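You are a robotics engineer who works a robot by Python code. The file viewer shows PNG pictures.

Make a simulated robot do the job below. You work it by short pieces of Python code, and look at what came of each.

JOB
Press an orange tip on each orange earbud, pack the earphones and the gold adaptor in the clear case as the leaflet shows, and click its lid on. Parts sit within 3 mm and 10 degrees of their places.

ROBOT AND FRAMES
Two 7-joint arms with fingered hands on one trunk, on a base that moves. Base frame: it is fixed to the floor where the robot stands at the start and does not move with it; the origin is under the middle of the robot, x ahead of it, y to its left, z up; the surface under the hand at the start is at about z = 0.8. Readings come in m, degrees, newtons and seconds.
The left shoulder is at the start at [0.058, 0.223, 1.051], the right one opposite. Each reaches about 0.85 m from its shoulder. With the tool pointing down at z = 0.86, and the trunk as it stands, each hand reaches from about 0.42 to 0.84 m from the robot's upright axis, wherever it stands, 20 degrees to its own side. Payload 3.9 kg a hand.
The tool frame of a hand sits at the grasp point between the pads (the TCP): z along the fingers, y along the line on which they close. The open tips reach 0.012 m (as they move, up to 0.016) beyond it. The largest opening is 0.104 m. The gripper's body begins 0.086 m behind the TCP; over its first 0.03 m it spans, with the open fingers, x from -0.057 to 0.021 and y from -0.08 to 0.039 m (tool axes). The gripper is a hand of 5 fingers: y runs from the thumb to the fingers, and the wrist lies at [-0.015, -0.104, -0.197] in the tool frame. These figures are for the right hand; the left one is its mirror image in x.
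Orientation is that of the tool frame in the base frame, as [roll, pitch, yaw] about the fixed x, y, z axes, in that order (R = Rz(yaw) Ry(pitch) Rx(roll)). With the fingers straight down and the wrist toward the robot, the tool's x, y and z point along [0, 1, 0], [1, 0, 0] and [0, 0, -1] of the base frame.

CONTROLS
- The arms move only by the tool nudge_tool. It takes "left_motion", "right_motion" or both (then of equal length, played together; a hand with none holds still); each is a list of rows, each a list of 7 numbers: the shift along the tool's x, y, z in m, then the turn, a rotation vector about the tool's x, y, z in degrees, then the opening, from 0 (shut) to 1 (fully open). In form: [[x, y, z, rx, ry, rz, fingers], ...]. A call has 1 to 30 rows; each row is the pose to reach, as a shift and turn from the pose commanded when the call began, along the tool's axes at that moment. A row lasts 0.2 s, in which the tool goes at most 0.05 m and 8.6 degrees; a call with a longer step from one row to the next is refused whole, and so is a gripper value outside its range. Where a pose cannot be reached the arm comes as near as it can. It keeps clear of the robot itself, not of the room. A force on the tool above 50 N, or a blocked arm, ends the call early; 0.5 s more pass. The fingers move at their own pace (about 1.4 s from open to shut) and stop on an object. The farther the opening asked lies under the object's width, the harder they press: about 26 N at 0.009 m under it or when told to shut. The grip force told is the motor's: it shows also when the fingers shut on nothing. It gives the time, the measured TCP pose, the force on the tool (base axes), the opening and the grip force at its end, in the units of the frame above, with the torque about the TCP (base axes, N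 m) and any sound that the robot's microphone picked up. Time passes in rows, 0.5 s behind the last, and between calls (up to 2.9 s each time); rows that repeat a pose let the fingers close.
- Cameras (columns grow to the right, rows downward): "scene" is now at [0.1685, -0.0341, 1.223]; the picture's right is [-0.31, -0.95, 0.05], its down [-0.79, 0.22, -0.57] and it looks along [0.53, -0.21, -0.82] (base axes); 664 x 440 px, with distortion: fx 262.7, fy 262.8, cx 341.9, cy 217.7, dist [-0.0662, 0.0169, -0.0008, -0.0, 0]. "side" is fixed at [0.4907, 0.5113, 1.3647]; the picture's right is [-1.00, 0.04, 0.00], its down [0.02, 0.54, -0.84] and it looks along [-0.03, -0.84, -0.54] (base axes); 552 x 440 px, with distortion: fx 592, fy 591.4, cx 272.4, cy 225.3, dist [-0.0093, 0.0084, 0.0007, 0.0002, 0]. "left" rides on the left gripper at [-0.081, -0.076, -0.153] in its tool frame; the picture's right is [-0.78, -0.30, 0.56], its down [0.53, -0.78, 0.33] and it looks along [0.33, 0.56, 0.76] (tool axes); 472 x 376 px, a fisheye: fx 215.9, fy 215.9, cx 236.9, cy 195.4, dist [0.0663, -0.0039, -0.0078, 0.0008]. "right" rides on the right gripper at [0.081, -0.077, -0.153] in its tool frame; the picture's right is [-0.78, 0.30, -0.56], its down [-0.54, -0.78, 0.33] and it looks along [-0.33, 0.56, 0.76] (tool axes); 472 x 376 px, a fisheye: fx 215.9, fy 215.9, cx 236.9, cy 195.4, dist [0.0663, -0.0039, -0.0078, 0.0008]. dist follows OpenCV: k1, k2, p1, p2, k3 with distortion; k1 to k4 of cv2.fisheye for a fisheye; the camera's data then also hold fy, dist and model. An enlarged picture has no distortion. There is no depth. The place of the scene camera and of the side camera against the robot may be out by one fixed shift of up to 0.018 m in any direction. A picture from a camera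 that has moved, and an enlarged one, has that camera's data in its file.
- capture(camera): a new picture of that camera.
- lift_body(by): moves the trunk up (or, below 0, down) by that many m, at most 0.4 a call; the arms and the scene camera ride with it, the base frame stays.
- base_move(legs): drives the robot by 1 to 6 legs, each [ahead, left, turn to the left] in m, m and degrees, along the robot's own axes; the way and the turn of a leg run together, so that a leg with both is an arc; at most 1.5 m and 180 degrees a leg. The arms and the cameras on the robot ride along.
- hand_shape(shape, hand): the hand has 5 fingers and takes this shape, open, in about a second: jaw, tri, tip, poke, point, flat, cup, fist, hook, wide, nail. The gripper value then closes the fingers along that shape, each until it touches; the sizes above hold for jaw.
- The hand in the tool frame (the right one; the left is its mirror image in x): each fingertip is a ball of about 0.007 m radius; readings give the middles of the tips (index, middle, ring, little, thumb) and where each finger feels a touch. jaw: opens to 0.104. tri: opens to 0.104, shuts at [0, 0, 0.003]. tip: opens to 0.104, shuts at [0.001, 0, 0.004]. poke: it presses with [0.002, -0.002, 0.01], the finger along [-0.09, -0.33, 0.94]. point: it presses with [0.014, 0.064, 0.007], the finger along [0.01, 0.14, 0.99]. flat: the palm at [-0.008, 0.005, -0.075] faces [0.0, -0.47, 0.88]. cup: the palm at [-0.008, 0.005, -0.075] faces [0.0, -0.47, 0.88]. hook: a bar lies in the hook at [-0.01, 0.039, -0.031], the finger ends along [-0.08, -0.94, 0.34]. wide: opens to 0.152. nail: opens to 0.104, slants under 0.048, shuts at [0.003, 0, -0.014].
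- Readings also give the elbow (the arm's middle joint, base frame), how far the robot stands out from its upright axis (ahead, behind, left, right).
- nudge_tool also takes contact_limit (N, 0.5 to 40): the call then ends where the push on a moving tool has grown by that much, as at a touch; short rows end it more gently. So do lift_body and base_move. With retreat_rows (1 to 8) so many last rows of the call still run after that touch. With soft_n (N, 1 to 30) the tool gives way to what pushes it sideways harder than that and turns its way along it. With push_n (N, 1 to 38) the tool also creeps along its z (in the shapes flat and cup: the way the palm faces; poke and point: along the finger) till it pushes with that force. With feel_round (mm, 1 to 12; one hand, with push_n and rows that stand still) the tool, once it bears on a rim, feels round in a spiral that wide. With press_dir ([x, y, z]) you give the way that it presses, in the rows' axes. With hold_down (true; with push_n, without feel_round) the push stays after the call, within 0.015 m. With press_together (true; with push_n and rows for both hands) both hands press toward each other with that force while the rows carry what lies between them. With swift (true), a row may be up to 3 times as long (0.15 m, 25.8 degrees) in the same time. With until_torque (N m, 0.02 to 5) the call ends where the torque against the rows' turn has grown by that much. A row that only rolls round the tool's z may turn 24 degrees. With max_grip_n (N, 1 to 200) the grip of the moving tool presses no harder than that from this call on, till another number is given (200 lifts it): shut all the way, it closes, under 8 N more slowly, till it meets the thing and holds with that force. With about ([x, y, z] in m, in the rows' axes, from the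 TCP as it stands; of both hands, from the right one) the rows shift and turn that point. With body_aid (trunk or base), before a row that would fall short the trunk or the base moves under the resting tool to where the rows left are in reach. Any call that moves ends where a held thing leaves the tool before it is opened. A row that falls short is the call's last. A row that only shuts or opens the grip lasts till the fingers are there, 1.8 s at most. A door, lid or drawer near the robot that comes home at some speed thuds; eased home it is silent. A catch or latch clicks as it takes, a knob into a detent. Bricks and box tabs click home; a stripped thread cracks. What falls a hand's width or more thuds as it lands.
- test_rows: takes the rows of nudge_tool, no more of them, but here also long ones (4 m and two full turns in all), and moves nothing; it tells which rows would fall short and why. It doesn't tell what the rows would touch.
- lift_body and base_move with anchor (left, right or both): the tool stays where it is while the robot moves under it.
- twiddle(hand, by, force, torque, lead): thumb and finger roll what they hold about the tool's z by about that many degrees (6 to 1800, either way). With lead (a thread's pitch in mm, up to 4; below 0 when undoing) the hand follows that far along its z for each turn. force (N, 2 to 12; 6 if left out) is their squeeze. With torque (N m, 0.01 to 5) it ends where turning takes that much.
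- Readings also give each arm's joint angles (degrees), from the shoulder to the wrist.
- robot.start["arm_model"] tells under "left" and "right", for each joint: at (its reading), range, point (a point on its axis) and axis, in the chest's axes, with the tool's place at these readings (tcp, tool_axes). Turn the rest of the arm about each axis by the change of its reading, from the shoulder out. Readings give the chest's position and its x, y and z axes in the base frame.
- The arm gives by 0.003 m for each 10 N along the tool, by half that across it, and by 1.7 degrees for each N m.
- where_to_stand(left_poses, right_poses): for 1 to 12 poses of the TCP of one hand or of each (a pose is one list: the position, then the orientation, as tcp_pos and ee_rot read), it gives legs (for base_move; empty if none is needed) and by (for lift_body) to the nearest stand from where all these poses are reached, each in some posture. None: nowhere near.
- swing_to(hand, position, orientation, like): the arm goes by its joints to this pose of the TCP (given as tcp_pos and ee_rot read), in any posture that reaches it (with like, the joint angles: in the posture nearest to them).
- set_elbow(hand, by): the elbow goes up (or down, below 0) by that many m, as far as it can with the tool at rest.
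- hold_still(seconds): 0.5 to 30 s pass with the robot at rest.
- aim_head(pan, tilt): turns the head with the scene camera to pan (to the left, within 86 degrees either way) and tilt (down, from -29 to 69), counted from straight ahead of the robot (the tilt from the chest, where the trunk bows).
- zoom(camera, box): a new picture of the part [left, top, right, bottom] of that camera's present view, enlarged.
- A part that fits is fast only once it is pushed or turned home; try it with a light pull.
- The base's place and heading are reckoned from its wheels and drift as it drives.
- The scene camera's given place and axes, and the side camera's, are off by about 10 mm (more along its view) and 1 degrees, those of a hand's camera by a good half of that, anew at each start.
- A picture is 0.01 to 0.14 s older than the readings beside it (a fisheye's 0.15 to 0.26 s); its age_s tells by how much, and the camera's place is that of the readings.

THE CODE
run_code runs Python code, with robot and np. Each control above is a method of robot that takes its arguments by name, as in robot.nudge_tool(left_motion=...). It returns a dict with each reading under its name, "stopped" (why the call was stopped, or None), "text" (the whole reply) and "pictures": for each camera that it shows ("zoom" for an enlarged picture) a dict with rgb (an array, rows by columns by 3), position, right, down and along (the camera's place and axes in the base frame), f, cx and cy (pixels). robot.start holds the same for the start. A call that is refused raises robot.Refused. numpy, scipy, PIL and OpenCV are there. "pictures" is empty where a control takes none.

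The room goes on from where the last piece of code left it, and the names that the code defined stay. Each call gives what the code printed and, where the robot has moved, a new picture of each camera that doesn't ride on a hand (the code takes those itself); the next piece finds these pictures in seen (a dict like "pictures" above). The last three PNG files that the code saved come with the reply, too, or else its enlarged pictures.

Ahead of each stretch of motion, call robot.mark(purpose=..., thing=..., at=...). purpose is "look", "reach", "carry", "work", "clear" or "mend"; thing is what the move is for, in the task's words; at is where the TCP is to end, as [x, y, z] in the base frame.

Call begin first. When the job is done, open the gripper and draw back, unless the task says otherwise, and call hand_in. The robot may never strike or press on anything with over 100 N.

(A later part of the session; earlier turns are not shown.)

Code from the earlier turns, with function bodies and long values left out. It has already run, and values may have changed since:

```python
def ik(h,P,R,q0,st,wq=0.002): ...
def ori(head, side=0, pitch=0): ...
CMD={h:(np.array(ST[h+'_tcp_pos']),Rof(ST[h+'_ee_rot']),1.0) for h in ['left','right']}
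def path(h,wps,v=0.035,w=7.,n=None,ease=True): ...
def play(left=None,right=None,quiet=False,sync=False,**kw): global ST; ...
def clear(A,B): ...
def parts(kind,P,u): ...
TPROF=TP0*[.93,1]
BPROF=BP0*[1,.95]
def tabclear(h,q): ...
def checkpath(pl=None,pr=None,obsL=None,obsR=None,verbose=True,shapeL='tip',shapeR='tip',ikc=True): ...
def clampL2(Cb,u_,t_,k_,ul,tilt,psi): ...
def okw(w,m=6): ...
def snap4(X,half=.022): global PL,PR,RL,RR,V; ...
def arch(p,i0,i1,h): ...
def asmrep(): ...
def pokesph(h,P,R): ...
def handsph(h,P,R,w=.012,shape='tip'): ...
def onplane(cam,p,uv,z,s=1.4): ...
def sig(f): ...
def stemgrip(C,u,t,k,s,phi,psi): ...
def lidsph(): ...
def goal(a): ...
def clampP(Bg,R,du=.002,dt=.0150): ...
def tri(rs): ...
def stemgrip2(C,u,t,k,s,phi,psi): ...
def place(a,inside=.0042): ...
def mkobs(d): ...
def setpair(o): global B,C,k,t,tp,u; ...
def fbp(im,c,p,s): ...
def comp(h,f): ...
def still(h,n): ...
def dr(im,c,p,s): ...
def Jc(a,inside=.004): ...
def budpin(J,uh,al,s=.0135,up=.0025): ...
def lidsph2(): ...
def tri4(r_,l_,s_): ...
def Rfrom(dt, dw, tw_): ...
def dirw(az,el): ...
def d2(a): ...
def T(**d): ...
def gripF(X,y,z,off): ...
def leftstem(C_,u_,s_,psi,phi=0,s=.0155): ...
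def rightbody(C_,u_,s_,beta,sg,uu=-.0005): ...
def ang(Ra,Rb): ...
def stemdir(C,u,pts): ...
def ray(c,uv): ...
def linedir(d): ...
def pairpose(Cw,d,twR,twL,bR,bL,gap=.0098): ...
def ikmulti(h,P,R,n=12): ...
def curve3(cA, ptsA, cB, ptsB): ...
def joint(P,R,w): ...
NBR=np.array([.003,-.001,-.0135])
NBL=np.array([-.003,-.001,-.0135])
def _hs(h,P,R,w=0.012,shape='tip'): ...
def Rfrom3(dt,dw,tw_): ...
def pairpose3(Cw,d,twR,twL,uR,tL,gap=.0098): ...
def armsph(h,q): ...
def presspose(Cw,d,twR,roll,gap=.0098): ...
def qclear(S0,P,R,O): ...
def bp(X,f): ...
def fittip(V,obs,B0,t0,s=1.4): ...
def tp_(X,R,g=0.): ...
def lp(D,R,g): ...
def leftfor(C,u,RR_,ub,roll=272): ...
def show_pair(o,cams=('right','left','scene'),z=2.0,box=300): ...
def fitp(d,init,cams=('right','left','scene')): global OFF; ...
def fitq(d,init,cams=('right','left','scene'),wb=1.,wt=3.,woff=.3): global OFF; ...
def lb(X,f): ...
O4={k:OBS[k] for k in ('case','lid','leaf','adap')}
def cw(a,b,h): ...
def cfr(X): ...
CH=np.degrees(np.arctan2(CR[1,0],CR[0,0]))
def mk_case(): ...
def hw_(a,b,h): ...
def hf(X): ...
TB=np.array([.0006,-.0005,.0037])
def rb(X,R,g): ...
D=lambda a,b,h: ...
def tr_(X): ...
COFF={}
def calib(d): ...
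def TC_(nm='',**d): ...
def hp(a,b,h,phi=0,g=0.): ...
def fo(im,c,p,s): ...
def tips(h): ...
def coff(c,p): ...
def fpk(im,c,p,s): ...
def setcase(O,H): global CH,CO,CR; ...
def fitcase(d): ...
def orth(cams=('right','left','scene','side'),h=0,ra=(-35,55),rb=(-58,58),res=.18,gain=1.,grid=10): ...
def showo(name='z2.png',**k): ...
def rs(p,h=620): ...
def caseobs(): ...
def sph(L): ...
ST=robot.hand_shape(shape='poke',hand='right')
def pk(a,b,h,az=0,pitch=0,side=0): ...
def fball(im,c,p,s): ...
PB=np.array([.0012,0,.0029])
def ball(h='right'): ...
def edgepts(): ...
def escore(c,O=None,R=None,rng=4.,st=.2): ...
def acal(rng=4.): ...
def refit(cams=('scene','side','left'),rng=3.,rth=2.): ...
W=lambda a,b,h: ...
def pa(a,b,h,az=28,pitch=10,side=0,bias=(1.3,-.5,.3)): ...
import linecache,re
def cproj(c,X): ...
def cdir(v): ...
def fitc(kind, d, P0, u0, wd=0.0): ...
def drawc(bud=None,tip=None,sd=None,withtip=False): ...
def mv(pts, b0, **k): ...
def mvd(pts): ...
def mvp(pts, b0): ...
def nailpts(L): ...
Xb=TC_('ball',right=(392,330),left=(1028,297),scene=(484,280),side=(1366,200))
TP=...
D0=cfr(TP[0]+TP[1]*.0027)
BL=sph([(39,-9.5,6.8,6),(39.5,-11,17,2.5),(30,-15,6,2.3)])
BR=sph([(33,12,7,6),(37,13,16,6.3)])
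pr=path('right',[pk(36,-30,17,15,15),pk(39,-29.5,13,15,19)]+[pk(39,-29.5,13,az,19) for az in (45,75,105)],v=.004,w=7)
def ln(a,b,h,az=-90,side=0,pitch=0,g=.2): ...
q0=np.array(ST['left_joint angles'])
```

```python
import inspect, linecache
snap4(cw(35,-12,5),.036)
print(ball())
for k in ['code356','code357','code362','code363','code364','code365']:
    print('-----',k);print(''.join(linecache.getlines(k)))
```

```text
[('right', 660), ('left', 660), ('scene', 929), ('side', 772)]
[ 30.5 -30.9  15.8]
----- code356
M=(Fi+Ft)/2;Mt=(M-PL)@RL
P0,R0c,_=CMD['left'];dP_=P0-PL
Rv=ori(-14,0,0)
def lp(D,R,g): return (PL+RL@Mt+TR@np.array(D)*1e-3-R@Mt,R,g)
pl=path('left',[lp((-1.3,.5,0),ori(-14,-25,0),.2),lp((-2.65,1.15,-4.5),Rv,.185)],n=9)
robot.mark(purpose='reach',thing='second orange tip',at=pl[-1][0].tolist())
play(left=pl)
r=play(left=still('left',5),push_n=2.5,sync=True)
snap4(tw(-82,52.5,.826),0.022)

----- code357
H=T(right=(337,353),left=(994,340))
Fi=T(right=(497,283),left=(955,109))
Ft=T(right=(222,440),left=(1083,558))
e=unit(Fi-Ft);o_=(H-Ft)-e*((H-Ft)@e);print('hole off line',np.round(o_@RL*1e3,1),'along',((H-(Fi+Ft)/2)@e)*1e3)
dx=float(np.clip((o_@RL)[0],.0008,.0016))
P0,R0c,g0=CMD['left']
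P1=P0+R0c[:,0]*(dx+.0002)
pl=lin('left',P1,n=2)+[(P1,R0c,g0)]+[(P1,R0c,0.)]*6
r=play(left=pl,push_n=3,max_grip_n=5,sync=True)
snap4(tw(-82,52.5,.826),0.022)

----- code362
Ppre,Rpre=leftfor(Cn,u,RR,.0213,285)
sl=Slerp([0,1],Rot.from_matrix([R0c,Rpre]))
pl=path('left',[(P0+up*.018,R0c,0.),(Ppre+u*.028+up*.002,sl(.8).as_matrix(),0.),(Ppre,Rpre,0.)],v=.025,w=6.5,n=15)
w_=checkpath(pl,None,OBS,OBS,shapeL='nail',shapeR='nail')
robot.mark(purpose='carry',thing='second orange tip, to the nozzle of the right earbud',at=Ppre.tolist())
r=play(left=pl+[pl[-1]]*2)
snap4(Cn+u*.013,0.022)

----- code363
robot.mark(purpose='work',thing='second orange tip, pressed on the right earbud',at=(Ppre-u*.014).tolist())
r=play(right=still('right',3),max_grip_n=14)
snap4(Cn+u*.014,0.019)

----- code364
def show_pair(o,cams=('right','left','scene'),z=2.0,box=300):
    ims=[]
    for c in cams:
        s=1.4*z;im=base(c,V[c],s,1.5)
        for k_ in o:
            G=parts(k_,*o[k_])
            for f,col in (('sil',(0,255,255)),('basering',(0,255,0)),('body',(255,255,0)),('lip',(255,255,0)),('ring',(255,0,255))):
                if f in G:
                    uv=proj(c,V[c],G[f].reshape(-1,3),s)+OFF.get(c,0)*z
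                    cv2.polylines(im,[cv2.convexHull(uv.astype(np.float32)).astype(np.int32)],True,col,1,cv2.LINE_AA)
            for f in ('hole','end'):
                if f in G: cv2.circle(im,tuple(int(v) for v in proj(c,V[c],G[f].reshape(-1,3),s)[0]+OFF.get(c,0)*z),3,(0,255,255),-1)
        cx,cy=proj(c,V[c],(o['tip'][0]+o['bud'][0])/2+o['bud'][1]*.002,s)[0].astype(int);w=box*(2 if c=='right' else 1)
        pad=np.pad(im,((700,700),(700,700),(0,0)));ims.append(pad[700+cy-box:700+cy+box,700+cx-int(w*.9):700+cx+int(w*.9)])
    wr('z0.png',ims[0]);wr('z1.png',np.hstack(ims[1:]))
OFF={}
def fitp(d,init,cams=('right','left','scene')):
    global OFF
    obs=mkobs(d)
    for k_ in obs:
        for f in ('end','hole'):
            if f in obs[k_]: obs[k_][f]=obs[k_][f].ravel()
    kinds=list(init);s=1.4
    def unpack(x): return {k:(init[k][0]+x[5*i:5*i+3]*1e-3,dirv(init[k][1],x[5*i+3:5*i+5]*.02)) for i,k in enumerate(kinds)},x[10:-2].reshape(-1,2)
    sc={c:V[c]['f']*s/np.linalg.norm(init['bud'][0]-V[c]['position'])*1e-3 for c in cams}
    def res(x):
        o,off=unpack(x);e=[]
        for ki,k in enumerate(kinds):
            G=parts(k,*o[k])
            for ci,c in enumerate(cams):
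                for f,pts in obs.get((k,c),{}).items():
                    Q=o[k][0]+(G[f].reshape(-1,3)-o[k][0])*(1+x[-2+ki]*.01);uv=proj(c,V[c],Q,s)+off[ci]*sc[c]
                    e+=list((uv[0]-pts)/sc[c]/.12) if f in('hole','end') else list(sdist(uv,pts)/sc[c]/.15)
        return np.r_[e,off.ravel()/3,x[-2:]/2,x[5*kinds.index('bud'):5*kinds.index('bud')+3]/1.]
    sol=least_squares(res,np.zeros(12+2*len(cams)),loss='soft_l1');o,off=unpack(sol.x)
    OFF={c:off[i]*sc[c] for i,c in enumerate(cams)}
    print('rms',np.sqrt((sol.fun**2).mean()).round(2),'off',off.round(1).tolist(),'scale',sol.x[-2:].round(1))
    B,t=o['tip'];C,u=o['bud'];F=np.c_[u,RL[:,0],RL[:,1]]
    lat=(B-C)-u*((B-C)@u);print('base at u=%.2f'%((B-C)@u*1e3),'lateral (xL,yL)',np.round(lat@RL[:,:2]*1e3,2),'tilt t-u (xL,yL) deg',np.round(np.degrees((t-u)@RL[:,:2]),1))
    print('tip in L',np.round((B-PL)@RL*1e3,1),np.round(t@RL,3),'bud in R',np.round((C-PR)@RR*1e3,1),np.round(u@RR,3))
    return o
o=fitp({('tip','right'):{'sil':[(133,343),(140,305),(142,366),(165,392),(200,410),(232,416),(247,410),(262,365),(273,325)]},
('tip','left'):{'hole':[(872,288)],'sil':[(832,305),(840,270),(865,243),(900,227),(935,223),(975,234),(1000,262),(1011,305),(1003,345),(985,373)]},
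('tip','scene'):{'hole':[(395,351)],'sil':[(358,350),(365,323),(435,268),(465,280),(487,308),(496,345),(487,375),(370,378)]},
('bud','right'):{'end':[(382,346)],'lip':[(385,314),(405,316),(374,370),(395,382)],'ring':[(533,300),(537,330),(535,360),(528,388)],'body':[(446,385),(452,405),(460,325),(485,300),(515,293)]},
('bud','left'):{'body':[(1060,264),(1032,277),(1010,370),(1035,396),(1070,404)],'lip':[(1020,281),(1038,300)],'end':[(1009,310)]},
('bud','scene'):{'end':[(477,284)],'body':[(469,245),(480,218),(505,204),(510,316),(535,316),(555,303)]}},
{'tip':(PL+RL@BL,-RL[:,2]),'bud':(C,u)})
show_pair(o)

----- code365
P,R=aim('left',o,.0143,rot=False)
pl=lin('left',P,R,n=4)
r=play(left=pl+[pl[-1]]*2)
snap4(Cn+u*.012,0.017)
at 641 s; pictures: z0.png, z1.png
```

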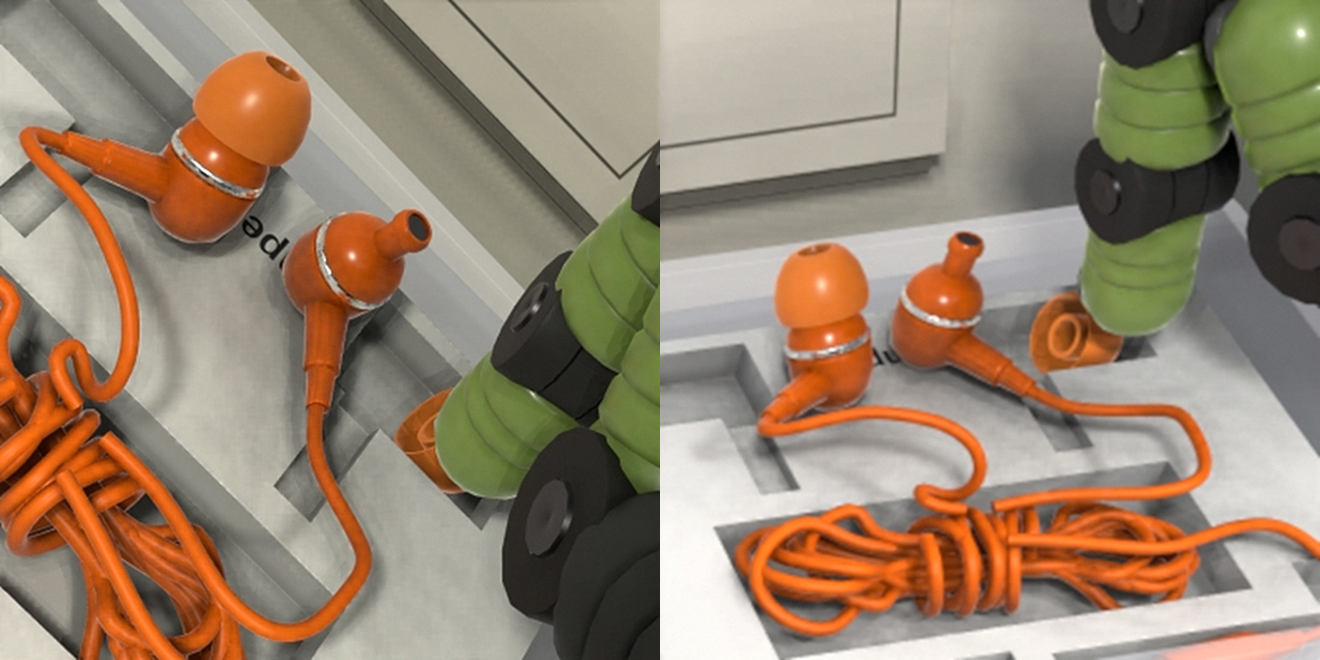

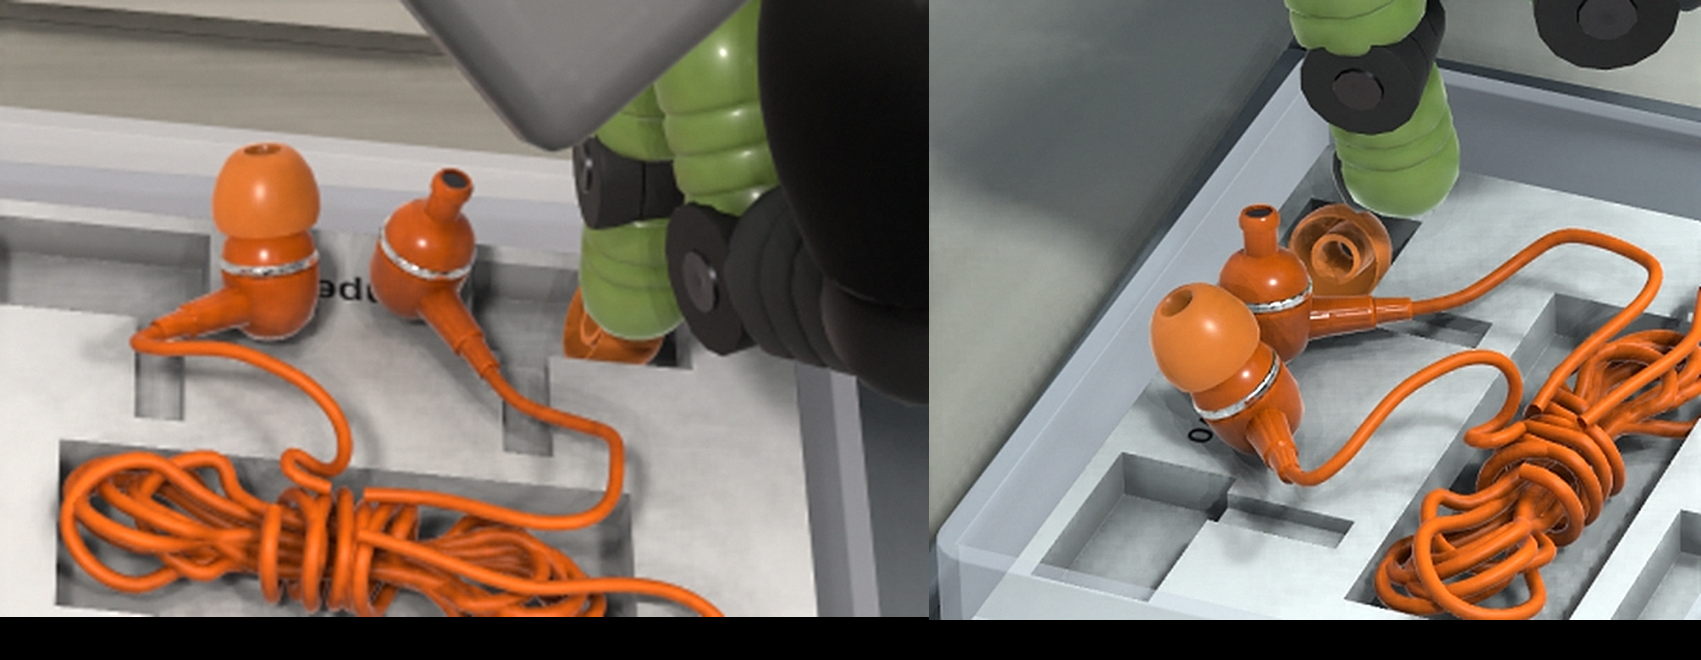

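```python
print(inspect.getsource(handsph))
print('NBL',NBL,'NBR',NBR,'BL',BL,'BR',BR,'TB',TB)
S=handsph('right',np.zeros(3),np.eye(3),.019,'nail')
print(type(S))
try:
    A=np.array(S);print(A.shape)
except Exception as e: print(e)
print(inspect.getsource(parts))
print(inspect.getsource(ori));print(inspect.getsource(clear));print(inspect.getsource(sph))
```

```text
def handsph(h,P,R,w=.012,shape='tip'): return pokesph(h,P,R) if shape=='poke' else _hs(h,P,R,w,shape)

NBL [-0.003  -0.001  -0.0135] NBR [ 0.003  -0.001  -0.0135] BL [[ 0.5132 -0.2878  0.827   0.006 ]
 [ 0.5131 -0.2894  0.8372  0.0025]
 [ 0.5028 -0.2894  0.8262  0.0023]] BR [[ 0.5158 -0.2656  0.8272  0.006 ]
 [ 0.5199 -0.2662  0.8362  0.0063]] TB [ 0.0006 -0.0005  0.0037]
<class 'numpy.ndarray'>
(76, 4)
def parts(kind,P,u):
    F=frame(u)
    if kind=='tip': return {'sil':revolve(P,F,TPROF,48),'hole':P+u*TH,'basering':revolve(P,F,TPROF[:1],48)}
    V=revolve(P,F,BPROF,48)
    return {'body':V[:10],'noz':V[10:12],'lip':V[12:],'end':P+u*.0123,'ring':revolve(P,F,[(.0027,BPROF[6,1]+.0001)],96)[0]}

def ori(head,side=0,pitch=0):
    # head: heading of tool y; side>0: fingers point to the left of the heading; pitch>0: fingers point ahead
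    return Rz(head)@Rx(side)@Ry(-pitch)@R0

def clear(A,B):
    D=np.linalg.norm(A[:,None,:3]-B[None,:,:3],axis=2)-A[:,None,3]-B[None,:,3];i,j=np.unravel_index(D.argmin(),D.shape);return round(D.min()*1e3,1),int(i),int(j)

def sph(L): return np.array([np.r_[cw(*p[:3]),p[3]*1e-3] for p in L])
at 641 s; pictures: none, as the robot has not moved
```

```python
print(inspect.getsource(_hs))
S=handsph('right',np.zeros(3),np.eye(3),.019,'nail')
Q=(S[:,:3]-NBR)*1e3
o=np.argsort(-(Q[:,2]+S[:,3]*1e3))
for i in o[:32]: print(i,Q[i].round(1),'r',(S[i,3]*1e3).round(1),'under',(-(Q[i,2]+S[i,3]*1e3)).round(1))
print(TPROF*1e3,BPROF*1e3)
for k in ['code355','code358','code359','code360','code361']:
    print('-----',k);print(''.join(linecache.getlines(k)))
```

```text
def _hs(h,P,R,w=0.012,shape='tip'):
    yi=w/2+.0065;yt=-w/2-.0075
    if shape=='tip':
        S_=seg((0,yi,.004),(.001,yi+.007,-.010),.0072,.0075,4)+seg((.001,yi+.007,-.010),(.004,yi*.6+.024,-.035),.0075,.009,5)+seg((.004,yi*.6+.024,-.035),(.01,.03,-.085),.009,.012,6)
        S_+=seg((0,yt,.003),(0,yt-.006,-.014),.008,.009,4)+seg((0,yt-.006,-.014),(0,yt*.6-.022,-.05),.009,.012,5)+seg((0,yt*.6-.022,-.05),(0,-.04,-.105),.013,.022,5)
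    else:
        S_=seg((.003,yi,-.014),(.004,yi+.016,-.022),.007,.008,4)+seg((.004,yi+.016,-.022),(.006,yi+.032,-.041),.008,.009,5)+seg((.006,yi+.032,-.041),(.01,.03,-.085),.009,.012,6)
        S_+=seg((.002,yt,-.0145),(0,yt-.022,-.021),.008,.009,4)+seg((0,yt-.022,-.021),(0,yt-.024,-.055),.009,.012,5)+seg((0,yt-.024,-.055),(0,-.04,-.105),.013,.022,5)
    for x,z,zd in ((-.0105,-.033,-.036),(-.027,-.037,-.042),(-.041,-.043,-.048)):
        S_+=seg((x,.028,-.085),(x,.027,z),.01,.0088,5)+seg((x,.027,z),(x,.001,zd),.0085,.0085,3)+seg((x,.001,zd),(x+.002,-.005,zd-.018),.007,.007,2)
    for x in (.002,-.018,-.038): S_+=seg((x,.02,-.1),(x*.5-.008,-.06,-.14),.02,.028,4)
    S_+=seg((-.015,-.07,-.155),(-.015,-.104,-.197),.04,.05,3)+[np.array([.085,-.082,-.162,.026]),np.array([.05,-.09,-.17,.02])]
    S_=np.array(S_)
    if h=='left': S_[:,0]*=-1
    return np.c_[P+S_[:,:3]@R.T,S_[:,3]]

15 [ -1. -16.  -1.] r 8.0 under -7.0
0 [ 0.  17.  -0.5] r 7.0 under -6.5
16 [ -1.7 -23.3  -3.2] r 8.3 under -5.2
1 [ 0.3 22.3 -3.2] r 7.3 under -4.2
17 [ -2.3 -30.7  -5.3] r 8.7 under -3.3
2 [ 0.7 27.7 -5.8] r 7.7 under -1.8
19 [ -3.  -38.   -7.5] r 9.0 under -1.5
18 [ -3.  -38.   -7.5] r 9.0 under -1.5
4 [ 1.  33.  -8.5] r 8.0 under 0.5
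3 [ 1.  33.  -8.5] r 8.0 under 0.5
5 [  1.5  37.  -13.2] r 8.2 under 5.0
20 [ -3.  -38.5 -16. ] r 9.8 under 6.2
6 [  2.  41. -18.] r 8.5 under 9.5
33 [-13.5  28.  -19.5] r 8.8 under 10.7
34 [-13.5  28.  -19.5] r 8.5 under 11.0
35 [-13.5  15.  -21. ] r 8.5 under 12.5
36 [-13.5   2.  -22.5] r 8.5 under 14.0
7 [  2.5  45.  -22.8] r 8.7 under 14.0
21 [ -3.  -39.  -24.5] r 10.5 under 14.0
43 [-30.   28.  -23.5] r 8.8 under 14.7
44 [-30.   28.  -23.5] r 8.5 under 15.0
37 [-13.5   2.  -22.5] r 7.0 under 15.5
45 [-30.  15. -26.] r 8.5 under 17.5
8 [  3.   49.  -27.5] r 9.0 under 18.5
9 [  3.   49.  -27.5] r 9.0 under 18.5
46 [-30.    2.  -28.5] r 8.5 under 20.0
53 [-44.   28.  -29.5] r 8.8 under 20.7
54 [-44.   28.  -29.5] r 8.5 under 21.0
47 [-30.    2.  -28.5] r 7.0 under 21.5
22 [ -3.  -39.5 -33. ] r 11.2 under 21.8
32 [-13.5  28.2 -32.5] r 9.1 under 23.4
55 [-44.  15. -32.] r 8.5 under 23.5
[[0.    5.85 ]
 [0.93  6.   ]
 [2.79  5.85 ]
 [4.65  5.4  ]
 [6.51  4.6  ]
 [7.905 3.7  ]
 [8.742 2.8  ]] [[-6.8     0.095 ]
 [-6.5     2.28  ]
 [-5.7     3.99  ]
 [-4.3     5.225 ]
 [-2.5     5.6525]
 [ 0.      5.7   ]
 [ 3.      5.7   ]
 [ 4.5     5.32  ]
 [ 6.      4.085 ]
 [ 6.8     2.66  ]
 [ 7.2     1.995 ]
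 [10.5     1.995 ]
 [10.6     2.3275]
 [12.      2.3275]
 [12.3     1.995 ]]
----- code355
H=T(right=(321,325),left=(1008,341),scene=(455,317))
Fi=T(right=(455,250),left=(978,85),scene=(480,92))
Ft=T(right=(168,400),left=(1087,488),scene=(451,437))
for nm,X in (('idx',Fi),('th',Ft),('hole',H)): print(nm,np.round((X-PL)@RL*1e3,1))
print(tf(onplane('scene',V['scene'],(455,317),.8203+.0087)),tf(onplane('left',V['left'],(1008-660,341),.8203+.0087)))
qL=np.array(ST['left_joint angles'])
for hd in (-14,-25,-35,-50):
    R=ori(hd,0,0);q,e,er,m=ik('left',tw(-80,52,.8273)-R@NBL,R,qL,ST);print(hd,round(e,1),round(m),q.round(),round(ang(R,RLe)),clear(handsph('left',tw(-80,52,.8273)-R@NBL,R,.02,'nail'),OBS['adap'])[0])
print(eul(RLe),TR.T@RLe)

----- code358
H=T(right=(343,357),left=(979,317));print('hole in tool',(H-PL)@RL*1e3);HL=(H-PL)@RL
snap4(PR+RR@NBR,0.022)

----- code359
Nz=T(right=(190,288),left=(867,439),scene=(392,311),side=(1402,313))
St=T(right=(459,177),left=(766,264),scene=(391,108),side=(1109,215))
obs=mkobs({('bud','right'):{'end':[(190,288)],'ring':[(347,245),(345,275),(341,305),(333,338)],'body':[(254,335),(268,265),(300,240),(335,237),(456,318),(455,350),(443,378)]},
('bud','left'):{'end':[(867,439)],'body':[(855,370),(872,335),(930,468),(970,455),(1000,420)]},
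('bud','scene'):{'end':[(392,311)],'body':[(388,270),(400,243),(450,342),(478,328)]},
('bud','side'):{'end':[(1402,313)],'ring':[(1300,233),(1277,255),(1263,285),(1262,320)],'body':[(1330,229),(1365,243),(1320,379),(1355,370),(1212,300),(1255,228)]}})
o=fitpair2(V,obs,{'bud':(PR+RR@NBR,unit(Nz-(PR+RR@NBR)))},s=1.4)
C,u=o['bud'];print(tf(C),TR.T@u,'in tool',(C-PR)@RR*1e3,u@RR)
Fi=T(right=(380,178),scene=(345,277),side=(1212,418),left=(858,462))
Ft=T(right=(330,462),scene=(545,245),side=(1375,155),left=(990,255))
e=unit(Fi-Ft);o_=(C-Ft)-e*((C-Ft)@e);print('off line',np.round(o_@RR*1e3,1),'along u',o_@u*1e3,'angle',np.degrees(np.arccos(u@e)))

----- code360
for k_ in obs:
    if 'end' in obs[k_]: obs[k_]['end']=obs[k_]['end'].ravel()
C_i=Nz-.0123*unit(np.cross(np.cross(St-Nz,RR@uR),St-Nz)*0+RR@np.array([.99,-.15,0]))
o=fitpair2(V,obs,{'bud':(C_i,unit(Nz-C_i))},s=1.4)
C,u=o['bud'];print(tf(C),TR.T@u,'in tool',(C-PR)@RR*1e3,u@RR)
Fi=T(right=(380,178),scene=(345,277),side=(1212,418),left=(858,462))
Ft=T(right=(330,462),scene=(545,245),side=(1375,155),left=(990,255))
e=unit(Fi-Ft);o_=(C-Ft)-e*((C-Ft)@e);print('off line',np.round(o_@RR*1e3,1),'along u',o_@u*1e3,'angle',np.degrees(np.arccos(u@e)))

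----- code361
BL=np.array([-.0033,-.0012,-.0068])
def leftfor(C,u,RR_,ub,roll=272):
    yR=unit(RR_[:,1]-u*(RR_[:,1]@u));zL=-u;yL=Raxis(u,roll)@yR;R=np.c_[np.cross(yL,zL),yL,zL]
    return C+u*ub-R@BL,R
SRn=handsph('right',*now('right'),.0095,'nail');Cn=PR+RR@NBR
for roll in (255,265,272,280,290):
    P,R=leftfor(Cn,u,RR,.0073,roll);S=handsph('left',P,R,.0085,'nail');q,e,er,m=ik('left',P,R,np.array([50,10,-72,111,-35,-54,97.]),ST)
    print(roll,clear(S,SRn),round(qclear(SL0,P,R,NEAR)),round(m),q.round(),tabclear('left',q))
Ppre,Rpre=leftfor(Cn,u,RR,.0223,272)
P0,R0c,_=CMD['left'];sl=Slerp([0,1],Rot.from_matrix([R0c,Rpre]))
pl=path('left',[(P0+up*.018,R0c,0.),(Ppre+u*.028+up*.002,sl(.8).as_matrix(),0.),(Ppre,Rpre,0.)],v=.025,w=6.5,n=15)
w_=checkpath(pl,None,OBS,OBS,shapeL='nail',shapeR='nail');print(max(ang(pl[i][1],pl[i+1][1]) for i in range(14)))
at 641 s; pictures: none, as the robot has not moved
```

```python
b0=np.array([30.7,-30.8,15.8])
pts=[(36,-27,17.5,15,8),(41.2,-23.2,14.5,15,9),(41.2,-22.8,9.3,15,10),(41.3,-15,9.2,15,10),(40.5,-10,9.2,15,10)]
pr=path('right',mvp(pts,b0),v=.006,w=5)
SB=sph([(33,12,7,5.9),(37,13,16,6.2)])
checkpath(None,pr,None,dict(O4,budR=SB),shapeL='nail',shapeR='poke')
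robot.mark(purpose='mend',thing='bare left earbud, swung aside to free the loose tip',at=pr[-1][0].tolist())
r=play(right=pr+[pr[-1]]*2,contact_limit=2.5)
print(ball());snap4(cw(33,-8,6),.036)
```

```text
7 rows {'r-case': (-0.1, 4), 'r-lid': (124.1, 6), 'r-leaf': (38.3, 4), 'r-adap': (159.3, 6), 'r-budR': (6.1, 6), 'r-low': (13.2, 4), 'r-ikerr': (-0.0, 6), 'r-margin': (18.1, 0), 'r-tab': (153.0, 6), 'hands': (117.5, 6)} {'left': [82, 33, -74, 126, 51, -65, 90], 'right': [81, 69, -78, 125, 38, -70, 71]}
right [ 0.5148 -0.2898  0.8315] [170.3   0.   82.3] dev mm [ 0.3 -0.5  0. ] deg 0.4 F [-0.3, -0.3, 0.2] w 0.0 g 0.0
    q [ 102   69 -101  125   40  -66   77] idx [0.0018, 0.0007, 0.0031] th [0.0064, -0.0029, -0.0412]
  > left_mean force: [-0.16, -0.03, 0.21]
  > right_mean force: [-0.33, 0.09, 0.19]
  > right_touch: [[0.0008, 0.0075, 0.0], -, -, -, -]
  > right joints allow a turn about the tool's z of: [110.0, -220.0]
[41.2 -9.3  8.8]
[('right', 660), ('left', 660), ('scene', 929), ('side', 772)]
at 643 s; pictures: scene, side, z0.png, z1.png
```

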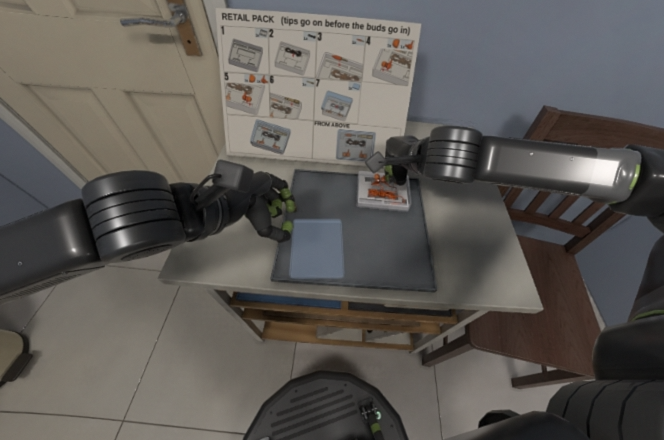

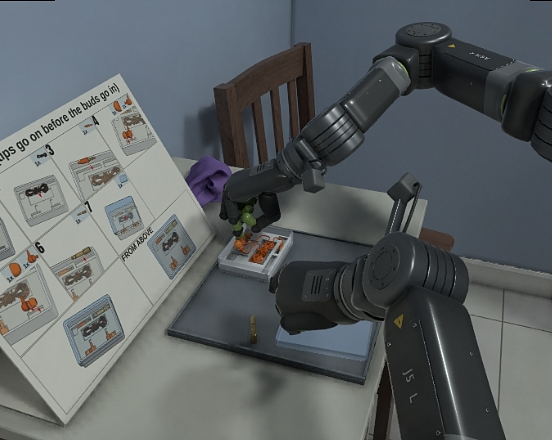

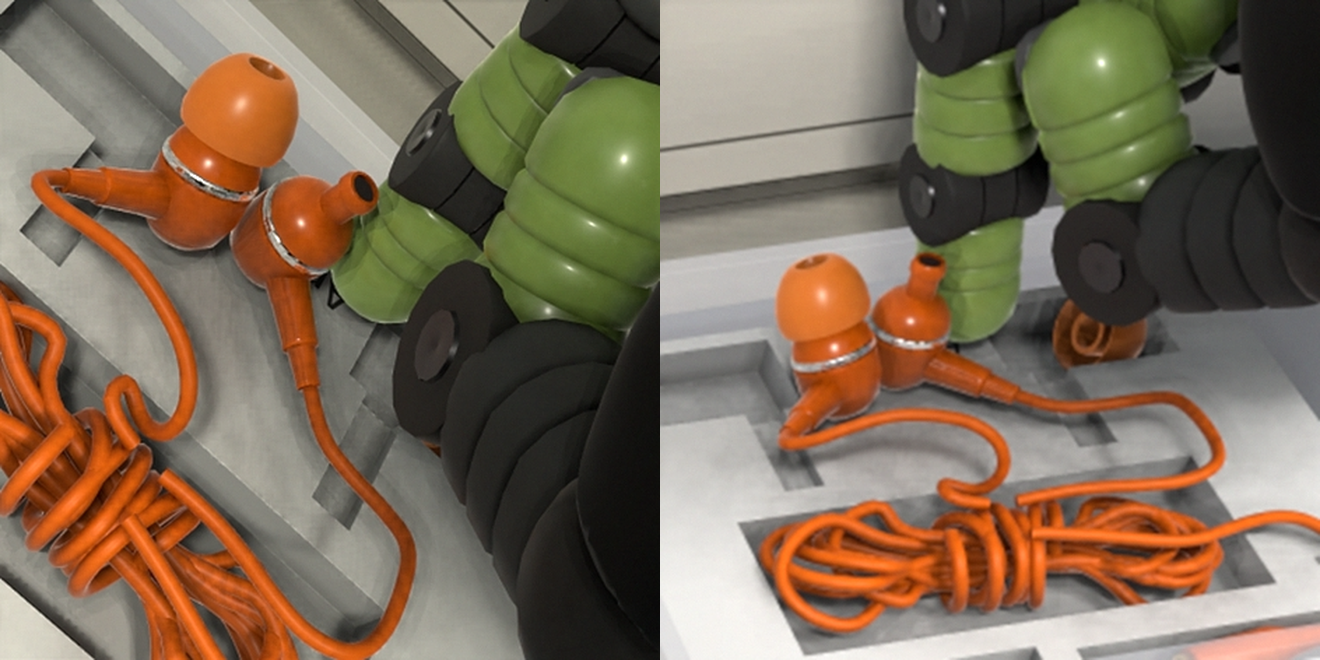

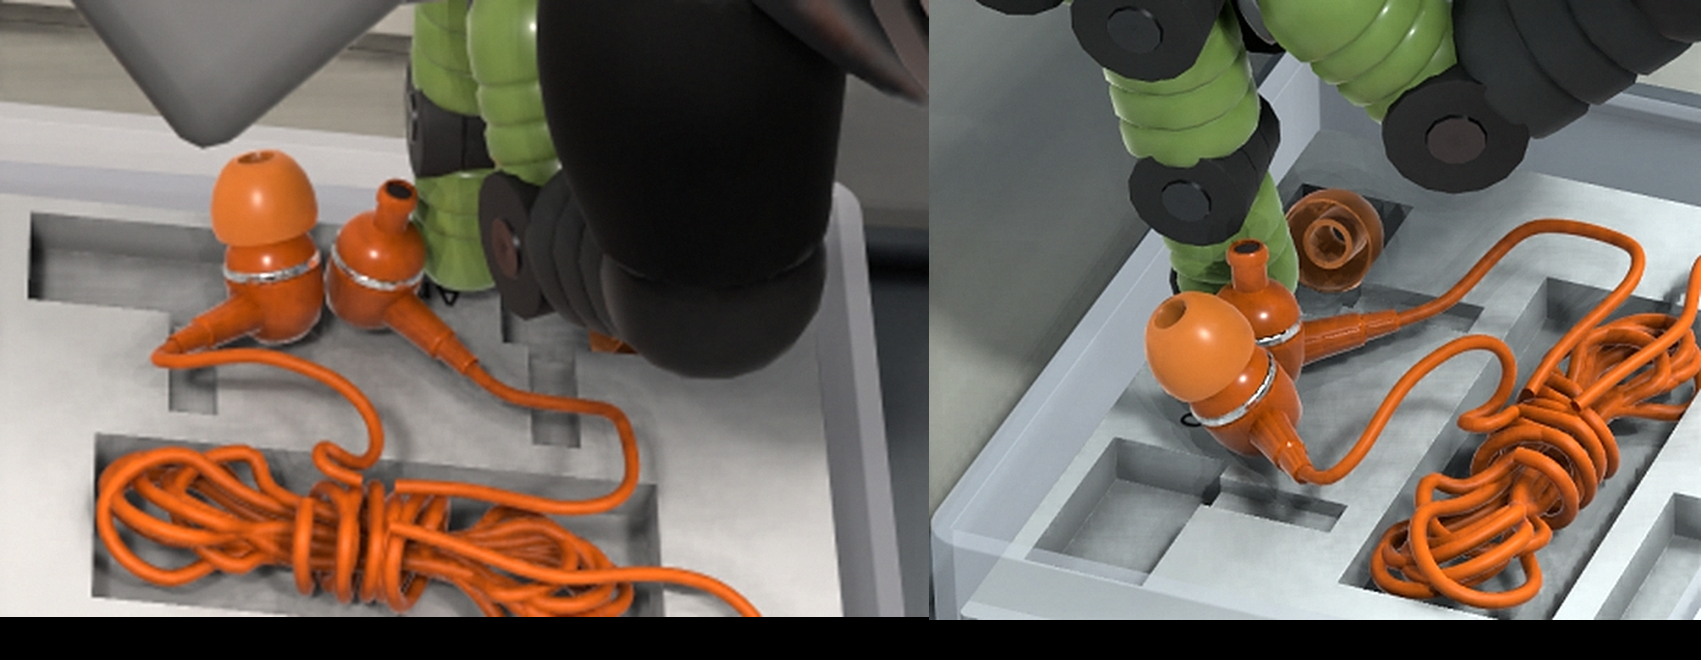

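```python
refit()
TC_('nozL',right=(360,187),left=(930,263),scene=(397,188),side=(1247,247))
TC_('stemL',right=(310,388),left=(1018,397),scene=(470,365),side=(1395,318))
TC_('bodyL',right=(285,230),left=(913,345),scene=(376,283))
TC_('holeR',right=(265,68),left=(825,262),scene=(255,157),side=(1168,314))
TC_('bodyR',right=(203,200),left=(835,372),scene=(275,295),side=(1252,400))
TC_('stemR',right=(65,181),left=(790,430),scene=(170,348),side=(1305,475))
TC_('ball',right=(380,270),left=(980,298),scene=(462,252))
TC_('tipmouth',left=(1078,330),side=(1332,245))
```

```text
case moved [0.72 0.56 0.39] score 148 CH -22.0
offsets right [0.4 0. ] (19) | left [0.2 0.8] (54) | scene [-1.2 -0.2] (38) | side [0.2 0. ] (57)
nozL [36.5  0.7 19.4] [ 0.3  0.4  0.2 -0.2 -0.6  0.1 -0.2  0.1]
stemL [ 22.8 -10.4   5.7] [ 0.1  0.2  0.1 -0.1 -0.3  0.1 -0.1  0.1]
bodyL [34.2  1.1  7.3] [ 0.3  1.5 -0.4 -0.1 -0.7 -0.8]
holeR [38.7 16.5 20.3] [ 0.6  0.7 -1.4 -0.1  0.1  0.1  0.6 -0.4]
bodyR [31.4 12.1  6.3] [-0.4 -0.4  0.9  0.2 -0.  -0.5 -0.2  0.4]
stemR [19.4 24.7  8.1] [ 0.2  0.  -0.2  0.5 -0.  -0.3  0.  -0.3]
ball [36.6 -8.8 11.3] [ 0.   0.6 -0.1  0.4 -0.2 -0.9]
tipmouth [ 37.4 -26.8   2.4] [-0.1  0.2 -0.1 -0.2]
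at 643 s; pictures: none, as the robot has not moved
```

```python
b0=ball()+np.array([-.4,-.3,.2]);print(b0)
pts=[(40.8,-5.5,9.2,15,10),(37.5,-3.5,9.2,15,10),(32,-2.8,9.2,15,10)]
pr=path('right',mvp(pts,b0),v=.004,w=5)
r=play(right=pr+[pr[-1]]*2,contact_limit=2.5)
print(ball());snap4(cw(30,0,6),.036)
```

```text
[ 40.1 -10.4   8.9]
right [ 0.5099 -0.2786  0.83  ] [169.8   0.   82.8] dev mm [ 0.   0.6 -1.8] deg 0.3 F [-0.2, 0.5, 0.4] w 0.0 g 0.0
    q [ 102   68 -101  127   38  -67   79] idx [0.003, 0.0001, 0.0031] th [0.0064, -0.0029, -0.0412]
  > left_mean force: [0.06, -0.23, -0.11]
  > right_mean force: [0.11, 0.04, 0.39]
  > right joints allow a turn about the tool's z of: [100.0, -230.0]
[31.5 -1.9  6.8]
[('right', 660), ('left', 660), ('scene', 929), ('side', 772)]
at 645 s; pictures: scene, side, z0.png, z1.png
```

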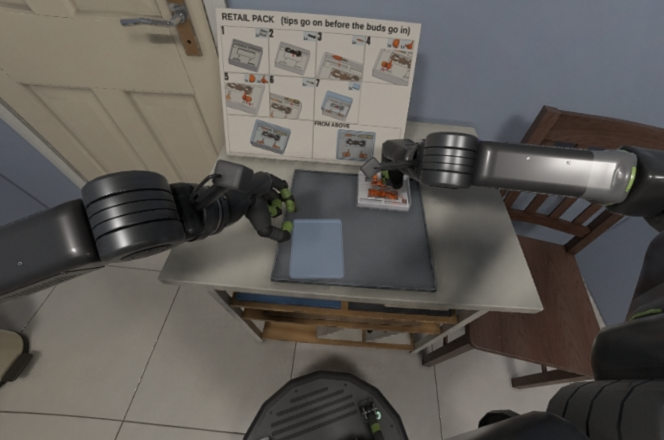

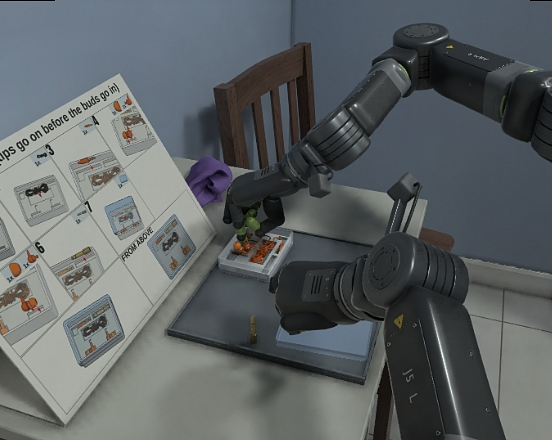

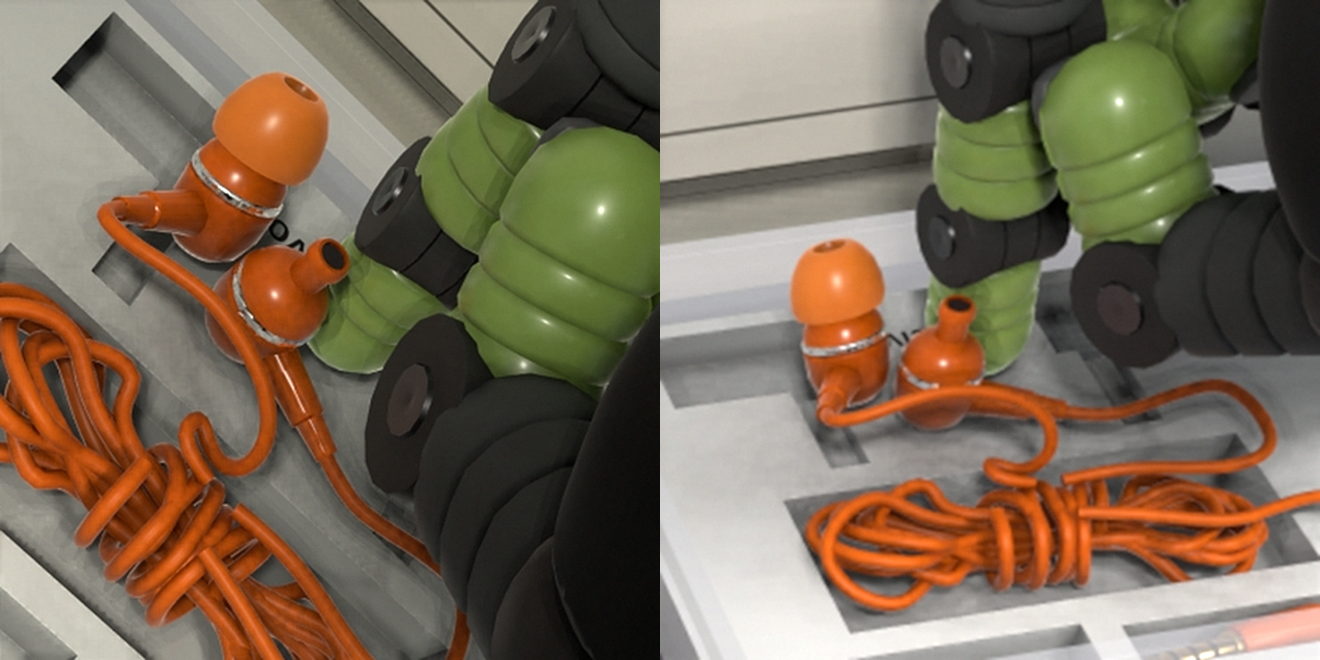

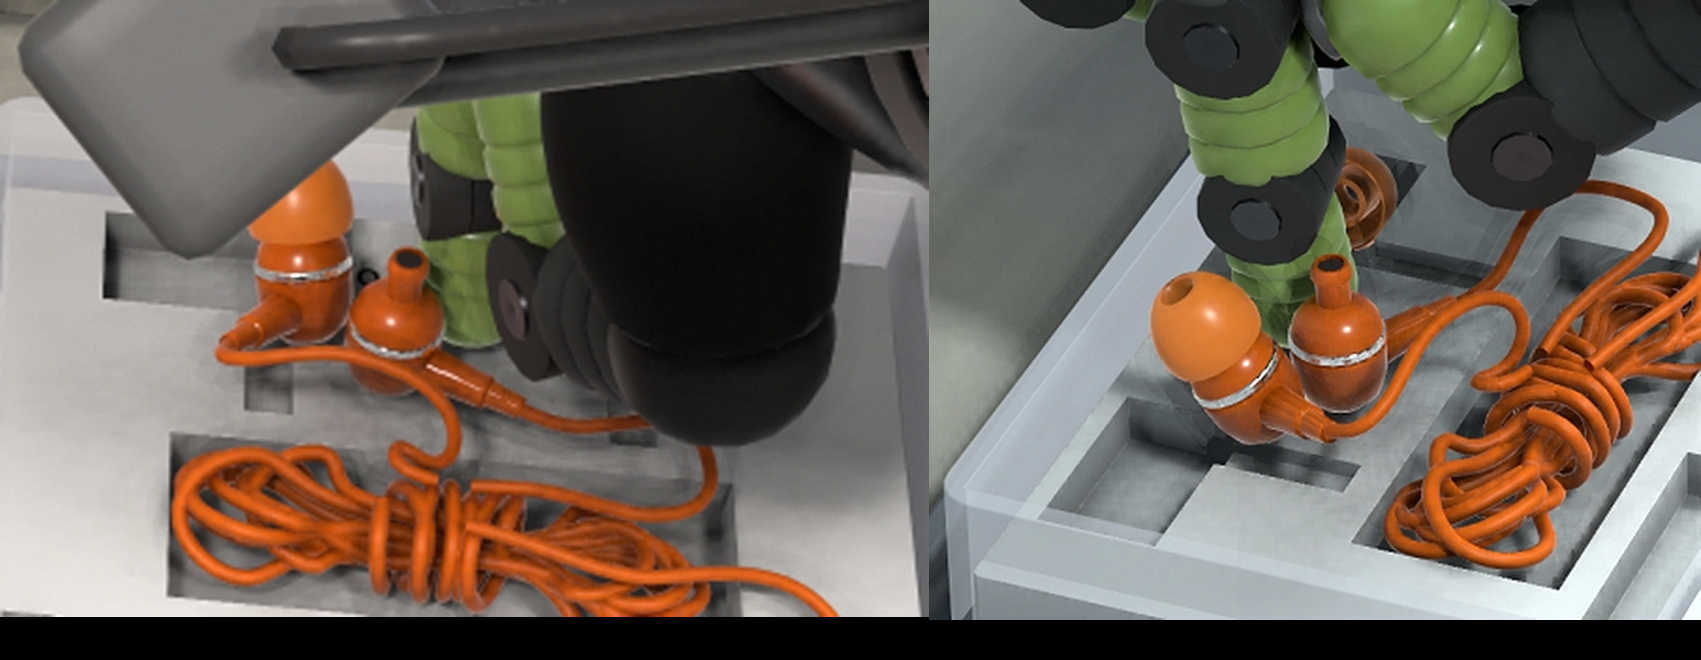

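```python
refit()
TC_('nozL',right=(335,257),left=(958,303),scene=(408,259),side=(1330,263))
TC_('stemL',right=(328,455),left=(1063,413),scene=(523,408),side=(1455,300))
TC_('bodyL',right=(266,308),left=(938,383),scene=(396,345),side=(1338,358))
TC_('holeR',right=(302,90),left=(826,245),side=(1177,292))
TC_('bodyR',right=(230,205),left=(846,360),scene=(303,290),side=(1243,398))
TC_('stemR',right=(115,210),left=(826,405),scene=(232,340),side=(1325,433))
print(ball(),cfr(CMD['right'][0]+CMD['right'][1]@PB))
```

```text
case moved [ 0.1  -0.   -0.02] score 142 CH -22.1
offsets right [2.8 2.8] (19) | left [0.2 0.8] (58) | scene [-0.8  0. ] (28) | side [0.2 0.2] (54)
nozL [23.4  9.9 20.6] [ 1.8  1.6 -0.8  0.  -1.5 -0.4  0.3  0.2]
stemL [14.5 -5.2  7.4] [ 1.9  2.  -0.8 -0.4 -1.8 -0.3  0.2  0.6]
bodyL [23.1  9.3  7.4] [ 1.7  2.2 -1.  -0.  -1.8 -0.6  0.3 -0. ]
holeR [35.3 24.8 23.4] [ 1.   0.5 -1.3 -0.2  0.7  0.1]
bodyR [30.4 19.6  7.2] [ 1.3  1.9 -1.1 -0.1 -1.4 -0.4  0.3 -0.3]
stemR [16.  29.2 12.4] [ 2.5  1.2 -1.   0.6 -2.  -0.1  0.6 -0.3]
[31.4 -2.   6.8] [32.  -2.3  8.7]
at 645 s; pictures: none, as the robot has not moved
```

```python
COFF['right']=np.array([.4,0.])
TC_('nozL',right=(335,257),left=(958,303),scene=(408,259),side=(1330,263))
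TC_('stemL',right=(328,455),left=(1063,413),scene=(523,408),side=(1455,300))
TC_('bodyL',right=(266,308),left=(938,383),scene=(396,345),side=(1338,358))
TC_('holeR',right=(302,90),left=(826,245),side=(1177,292))
TC_('bodyR',right=(230,205),left=(846,360),scene=(303,290),side=(1243,398))
TC_('stemR',right=(115,210),left=(826,405),scene=(232,340),side=(1325,433))
```

```text
nozL [24.5  8.3 19.4] [ 0.2 -0.2  0.1  0.2 -0.1 -0.1  0.   0.1]
stemL [15.4 -6.9  6.2] [ 0.3  0.   0.2 -0.3 -0.3  0.   0.1  0.5]
bodyL [24.2  7.5  5.9] [ 0.2  0.3 -0.   0.2 -0.3 -0.3 -0.  -0. ]
holeR [37.4 21.9 21. ] [ 0.1 -0.3  0.3  0.1 -0.   0.2]
bodyR [31.7 17.8  5.6] [-0.3  0.1 -0.1  0.   0.2 -0.  -0.1 -0.3]
stemR [17.2 27.5 10.8] [ 1.2 -0.4 -0.1  0.8 -0.5  0.2  0.2 -0.2]
at 645 s; pictures: none, as the robot has not moved
```

```python
b0=np.array([31.8,-2.3,8.5])
pts=[(38,-1,13,15,10),(45,8,24,15,10),(47.3,20.5,24,15,10),(46.5,22.3,22,15,10),(43,22.3,20,15,10),(40.5,22.3,17,15,10)]
pr=path('right',mvp(pts,b0),v=.006,w=5)
checkpath(None,pr,None,dict(O4),shapeL='nail',shapeR='poke')
robot.mark(purpose='mend',thing='right earbud, nudged aside to make room for pinching the loose tip',at=pr[-1][0].tolist())
r=play(right=pr+[pr[-1]]*2,contact_limit=1.5)
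print(ball());snap4(cw(30,15,8),.036)
```

```text
10 rows {'r-case': (3.2, 2), 'r-lid': (108.7, 9), 'r-leaf': (40.3, 6), 'r-adap': (144.3, 9), 'r-low': (15.8, 0), 'r-ikerr': (-0.0, 9), 'r-margin': (18.3, 0), 'r-tab': (159.0, 9), 'hands': (93.4, 9)} {'left': [82, 33, -74, 126, 51, -65, 90], 'right': [87, 64, -82, 124, 39, -73, 73]}
right [ 0.5274 -0.2595  0.8397] [169.9   0.1  82.8] dev mm [ 0.2  0.2 -0.6] deg 0.2 F [-0.2, -0.6, -0.2] w 0.0 g 0.0
    q [ 104   63 -102  124   40  -69   80] idx [0.003, 0.0001, 0.0031] th [0.0064, -0.0029, -0.0412]
  > left_mean force: [-0.02, 0.06, 0.27]
  > right_mean force: [-0.06, -0.15, 0.07]
  > right joints allow a turn about the tool's z of: [100.0, -230.0]
[41.1 22.4 17. ]
[('right', 660), ('left', 660), ('scene', 929), ('side', 772)]
at 648 s; pictures: scene, side, z0.png, z1.png
```

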